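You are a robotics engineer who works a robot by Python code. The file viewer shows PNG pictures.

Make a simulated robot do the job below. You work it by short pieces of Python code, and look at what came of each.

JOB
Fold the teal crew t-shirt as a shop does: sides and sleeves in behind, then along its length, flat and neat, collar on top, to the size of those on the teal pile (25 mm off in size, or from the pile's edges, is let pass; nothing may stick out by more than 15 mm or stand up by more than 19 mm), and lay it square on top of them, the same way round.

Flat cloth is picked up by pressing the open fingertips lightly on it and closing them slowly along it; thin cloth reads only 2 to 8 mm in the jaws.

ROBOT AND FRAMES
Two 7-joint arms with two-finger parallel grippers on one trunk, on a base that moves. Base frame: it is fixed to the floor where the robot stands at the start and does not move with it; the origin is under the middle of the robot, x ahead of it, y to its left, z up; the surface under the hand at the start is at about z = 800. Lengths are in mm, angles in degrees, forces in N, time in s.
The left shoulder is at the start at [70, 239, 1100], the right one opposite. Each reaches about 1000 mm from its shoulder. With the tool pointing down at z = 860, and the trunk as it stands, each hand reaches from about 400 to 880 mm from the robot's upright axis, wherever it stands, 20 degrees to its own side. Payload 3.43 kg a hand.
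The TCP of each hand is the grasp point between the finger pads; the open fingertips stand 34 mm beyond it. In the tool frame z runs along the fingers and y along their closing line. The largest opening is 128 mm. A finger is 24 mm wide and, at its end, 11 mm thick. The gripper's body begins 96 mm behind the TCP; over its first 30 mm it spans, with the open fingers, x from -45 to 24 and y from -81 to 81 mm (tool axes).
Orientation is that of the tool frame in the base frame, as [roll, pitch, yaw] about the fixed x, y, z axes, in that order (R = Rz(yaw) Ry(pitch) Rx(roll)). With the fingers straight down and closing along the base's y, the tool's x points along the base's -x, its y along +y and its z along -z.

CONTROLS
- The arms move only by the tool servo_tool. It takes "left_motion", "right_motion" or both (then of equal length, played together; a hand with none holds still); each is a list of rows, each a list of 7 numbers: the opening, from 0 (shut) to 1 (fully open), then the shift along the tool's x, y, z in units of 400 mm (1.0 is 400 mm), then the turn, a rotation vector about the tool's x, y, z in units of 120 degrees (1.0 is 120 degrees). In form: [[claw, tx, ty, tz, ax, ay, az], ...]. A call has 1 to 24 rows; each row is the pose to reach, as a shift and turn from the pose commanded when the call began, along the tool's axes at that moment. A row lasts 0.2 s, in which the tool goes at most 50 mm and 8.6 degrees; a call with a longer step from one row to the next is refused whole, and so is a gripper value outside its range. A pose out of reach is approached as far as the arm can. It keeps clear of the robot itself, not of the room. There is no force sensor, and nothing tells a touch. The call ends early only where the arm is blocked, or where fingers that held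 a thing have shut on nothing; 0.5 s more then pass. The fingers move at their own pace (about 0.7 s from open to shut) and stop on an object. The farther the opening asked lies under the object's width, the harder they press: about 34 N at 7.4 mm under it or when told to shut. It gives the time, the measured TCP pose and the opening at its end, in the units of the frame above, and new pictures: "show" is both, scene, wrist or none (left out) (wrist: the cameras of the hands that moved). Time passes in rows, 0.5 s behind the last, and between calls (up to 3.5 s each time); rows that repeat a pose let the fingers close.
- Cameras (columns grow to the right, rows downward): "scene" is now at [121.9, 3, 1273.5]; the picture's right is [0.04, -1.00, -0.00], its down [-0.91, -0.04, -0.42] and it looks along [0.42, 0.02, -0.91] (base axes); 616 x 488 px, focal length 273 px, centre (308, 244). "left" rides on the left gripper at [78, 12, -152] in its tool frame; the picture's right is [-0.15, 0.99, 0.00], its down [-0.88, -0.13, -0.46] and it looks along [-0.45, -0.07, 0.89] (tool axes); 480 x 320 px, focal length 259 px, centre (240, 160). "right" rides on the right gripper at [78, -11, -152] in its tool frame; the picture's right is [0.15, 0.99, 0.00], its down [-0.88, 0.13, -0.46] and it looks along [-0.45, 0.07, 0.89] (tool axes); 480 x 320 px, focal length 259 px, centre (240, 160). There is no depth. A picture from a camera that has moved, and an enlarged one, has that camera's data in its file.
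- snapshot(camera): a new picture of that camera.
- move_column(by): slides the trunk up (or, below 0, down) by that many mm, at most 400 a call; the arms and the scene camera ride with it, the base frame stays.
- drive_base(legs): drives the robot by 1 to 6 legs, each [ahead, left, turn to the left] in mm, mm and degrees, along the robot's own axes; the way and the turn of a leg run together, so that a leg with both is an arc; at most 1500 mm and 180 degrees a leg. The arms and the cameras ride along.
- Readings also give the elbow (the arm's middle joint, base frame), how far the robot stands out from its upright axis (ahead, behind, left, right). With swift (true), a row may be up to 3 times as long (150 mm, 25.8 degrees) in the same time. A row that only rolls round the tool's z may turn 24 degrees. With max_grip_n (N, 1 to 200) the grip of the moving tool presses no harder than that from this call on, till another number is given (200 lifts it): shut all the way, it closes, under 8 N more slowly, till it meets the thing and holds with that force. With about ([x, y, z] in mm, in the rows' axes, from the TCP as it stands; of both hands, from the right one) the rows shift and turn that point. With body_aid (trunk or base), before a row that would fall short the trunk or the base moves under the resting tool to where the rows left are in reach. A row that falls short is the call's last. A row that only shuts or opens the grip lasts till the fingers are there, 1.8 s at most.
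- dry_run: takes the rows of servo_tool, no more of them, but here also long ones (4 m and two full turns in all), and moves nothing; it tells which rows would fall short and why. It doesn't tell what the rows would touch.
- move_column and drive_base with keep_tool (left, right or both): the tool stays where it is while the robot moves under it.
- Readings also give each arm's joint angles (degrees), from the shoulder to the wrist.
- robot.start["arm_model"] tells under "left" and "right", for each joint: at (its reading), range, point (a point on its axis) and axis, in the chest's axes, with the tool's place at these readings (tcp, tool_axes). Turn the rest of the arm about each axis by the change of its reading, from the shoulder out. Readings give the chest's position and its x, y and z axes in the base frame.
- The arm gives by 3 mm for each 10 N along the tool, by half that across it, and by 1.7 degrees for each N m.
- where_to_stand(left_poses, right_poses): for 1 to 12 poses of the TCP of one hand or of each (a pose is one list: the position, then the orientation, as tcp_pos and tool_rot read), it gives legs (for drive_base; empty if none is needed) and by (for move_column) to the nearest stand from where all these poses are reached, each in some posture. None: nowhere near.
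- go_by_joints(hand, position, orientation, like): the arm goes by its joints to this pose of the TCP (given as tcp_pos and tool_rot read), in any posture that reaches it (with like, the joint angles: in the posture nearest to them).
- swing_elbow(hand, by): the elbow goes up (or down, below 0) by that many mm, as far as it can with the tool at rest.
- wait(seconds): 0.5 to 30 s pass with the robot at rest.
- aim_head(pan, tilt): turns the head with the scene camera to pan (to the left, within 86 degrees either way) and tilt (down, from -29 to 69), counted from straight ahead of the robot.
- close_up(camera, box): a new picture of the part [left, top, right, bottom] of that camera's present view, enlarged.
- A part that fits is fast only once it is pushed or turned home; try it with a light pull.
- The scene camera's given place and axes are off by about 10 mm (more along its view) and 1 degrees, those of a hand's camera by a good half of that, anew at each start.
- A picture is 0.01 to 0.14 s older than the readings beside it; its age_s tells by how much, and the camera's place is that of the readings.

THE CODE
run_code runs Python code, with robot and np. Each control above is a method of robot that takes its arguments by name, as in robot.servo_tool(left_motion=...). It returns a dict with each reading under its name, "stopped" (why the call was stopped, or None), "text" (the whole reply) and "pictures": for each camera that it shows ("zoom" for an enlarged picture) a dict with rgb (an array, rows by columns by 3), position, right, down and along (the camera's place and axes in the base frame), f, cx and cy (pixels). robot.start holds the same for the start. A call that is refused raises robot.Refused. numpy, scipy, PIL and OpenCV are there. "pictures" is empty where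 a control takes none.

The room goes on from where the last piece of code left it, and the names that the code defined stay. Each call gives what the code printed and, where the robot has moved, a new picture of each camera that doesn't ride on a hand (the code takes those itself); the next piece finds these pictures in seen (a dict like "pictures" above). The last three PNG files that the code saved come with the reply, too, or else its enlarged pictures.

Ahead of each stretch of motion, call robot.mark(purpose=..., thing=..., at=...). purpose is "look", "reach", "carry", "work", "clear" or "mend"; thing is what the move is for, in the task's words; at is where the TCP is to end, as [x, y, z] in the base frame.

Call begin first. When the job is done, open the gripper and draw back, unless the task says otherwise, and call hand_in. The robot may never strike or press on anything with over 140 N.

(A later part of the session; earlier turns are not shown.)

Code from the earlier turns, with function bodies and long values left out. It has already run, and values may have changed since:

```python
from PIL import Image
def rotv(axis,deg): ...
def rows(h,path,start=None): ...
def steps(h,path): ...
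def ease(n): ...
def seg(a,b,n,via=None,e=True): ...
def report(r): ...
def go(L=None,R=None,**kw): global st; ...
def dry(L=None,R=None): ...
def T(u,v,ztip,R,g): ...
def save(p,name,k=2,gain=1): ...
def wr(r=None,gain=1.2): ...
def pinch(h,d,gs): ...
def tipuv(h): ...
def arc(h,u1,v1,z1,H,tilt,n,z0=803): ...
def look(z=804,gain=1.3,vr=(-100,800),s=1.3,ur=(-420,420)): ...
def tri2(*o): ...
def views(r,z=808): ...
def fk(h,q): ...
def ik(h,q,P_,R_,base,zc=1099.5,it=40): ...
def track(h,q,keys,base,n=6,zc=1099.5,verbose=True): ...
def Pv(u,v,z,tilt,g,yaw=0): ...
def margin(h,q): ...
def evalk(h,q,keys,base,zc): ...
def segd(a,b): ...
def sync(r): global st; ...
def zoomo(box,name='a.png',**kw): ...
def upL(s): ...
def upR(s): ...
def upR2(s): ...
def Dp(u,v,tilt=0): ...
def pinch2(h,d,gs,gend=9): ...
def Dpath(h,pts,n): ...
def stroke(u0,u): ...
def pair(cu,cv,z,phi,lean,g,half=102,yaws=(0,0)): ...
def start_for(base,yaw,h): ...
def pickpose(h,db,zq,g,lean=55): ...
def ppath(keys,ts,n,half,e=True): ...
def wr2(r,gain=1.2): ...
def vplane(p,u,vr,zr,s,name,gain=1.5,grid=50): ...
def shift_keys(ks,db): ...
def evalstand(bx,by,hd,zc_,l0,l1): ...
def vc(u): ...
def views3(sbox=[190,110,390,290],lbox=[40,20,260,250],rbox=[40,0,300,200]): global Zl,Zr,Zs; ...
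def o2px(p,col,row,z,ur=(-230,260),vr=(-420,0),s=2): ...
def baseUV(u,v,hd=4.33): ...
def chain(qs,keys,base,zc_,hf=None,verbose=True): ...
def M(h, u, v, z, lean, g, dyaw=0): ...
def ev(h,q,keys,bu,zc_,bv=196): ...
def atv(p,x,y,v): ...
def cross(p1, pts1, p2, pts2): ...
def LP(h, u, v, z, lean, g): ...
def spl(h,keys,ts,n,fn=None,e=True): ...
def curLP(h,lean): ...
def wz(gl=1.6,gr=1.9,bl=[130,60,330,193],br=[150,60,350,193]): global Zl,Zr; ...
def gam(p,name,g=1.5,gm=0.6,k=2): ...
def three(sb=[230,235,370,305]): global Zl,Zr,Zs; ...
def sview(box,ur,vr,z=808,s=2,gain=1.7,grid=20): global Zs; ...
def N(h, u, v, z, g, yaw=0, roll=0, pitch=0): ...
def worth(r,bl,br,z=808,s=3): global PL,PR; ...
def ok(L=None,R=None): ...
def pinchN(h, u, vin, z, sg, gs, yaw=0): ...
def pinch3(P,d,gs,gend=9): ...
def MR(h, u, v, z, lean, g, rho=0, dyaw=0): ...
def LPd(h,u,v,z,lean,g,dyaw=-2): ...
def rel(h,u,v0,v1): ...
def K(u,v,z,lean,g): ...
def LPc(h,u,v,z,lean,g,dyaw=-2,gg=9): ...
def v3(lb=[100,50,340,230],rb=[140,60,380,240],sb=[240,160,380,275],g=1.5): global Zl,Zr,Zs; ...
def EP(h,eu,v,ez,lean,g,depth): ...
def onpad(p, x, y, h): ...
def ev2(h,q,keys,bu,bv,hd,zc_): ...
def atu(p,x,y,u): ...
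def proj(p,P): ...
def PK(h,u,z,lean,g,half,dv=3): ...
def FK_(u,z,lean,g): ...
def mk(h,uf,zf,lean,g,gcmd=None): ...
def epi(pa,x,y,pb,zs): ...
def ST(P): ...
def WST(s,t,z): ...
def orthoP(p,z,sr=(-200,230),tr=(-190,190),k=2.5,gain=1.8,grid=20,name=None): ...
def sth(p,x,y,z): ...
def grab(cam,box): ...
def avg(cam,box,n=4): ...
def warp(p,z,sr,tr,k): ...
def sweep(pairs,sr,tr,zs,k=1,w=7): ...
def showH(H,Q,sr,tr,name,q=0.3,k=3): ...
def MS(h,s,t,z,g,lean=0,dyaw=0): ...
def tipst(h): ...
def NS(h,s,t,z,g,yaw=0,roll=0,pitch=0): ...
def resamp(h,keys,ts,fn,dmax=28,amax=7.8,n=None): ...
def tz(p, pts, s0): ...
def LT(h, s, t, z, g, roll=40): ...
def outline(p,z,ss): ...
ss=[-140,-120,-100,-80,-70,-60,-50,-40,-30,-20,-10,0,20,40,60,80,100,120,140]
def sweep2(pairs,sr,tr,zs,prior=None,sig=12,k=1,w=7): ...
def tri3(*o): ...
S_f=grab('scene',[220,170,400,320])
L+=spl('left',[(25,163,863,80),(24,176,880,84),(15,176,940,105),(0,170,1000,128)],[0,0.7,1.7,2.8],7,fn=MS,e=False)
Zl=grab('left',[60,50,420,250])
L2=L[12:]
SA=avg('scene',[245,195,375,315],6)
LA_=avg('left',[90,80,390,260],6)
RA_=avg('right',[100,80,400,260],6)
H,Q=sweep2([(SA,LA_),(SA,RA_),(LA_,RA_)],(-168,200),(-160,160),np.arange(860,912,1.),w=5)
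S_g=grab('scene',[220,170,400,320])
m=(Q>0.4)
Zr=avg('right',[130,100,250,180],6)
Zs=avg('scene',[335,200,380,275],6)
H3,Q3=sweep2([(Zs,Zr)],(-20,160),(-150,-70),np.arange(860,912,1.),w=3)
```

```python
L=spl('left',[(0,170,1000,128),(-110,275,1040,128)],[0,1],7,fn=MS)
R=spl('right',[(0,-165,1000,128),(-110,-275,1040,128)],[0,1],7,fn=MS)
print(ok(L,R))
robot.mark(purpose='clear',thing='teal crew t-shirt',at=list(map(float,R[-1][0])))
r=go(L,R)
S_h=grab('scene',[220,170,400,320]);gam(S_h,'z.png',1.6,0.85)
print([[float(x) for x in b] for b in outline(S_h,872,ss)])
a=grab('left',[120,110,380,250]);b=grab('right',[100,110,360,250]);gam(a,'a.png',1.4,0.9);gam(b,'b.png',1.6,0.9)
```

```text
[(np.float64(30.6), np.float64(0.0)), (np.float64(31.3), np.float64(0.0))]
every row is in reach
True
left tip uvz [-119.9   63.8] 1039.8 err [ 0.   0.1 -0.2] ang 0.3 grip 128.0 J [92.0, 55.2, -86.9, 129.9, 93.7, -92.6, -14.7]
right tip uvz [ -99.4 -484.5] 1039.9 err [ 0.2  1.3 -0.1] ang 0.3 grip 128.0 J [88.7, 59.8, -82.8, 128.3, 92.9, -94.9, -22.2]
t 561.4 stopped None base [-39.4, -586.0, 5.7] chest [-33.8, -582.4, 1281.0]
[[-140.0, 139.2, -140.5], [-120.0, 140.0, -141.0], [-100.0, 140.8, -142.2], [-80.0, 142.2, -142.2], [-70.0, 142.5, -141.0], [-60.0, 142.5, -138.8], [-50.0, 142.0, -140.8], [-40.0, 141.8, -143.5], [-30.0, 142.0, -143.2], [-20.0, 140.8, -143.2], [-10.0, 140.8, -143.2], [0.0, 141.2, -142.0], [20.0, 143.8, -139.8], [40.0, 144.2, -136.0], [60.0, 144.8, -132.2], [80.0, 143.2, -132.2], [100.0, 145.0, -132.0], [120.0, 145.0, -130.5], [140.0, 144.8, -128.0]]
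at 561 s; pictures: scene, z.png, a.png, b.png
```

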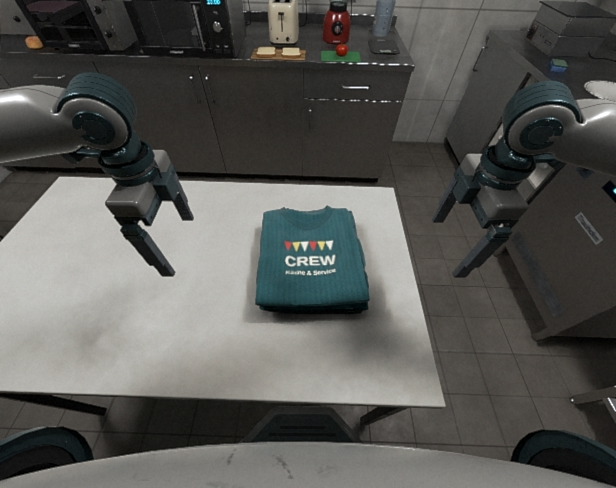

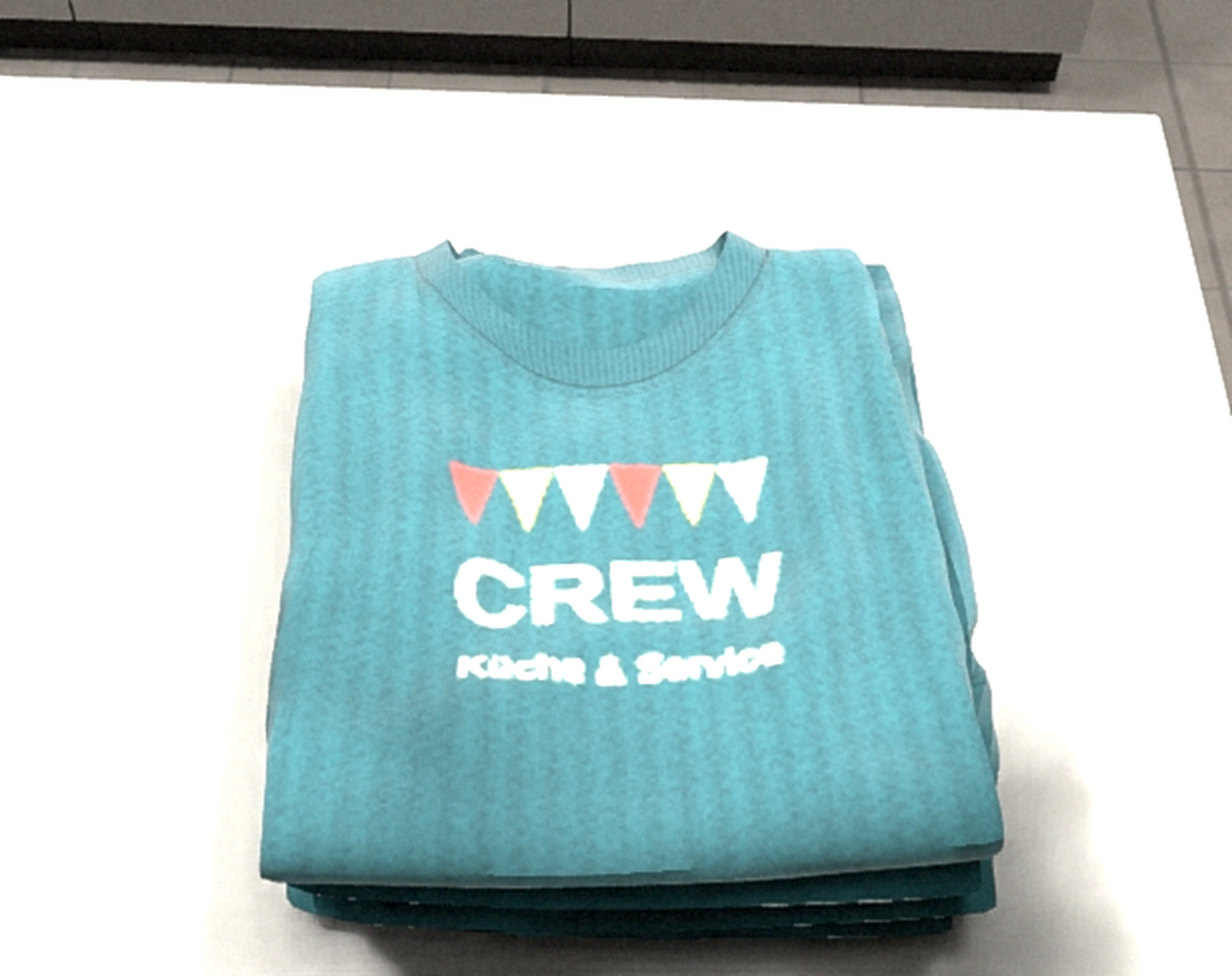

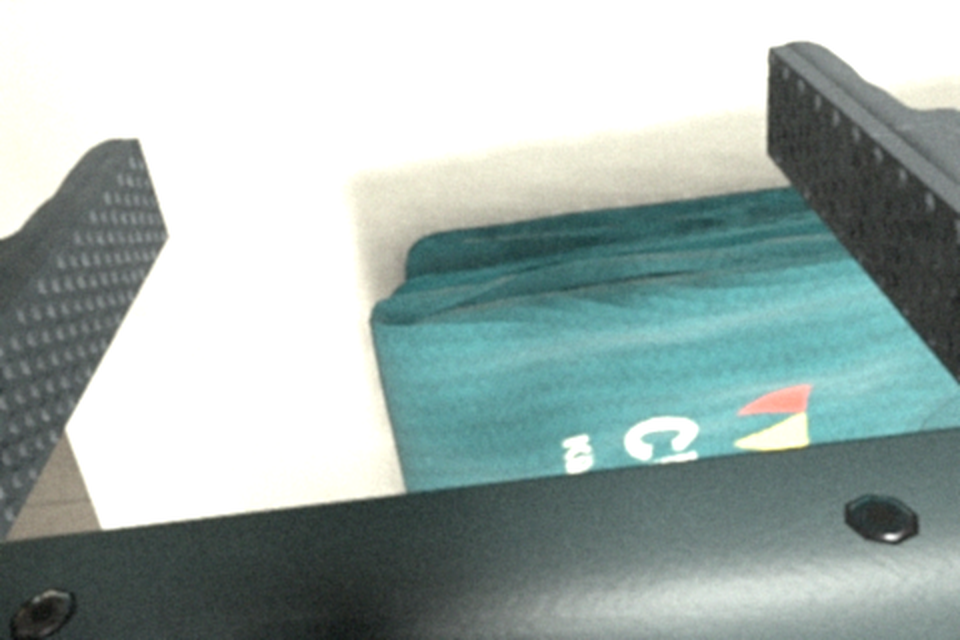

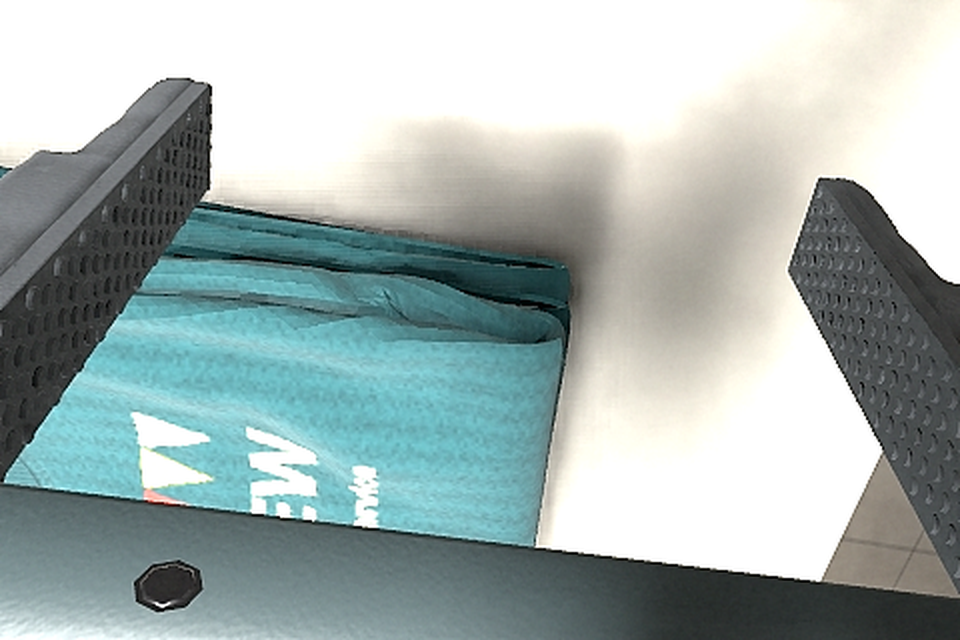

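Request:
hand_in()

```text
Handed in.
```

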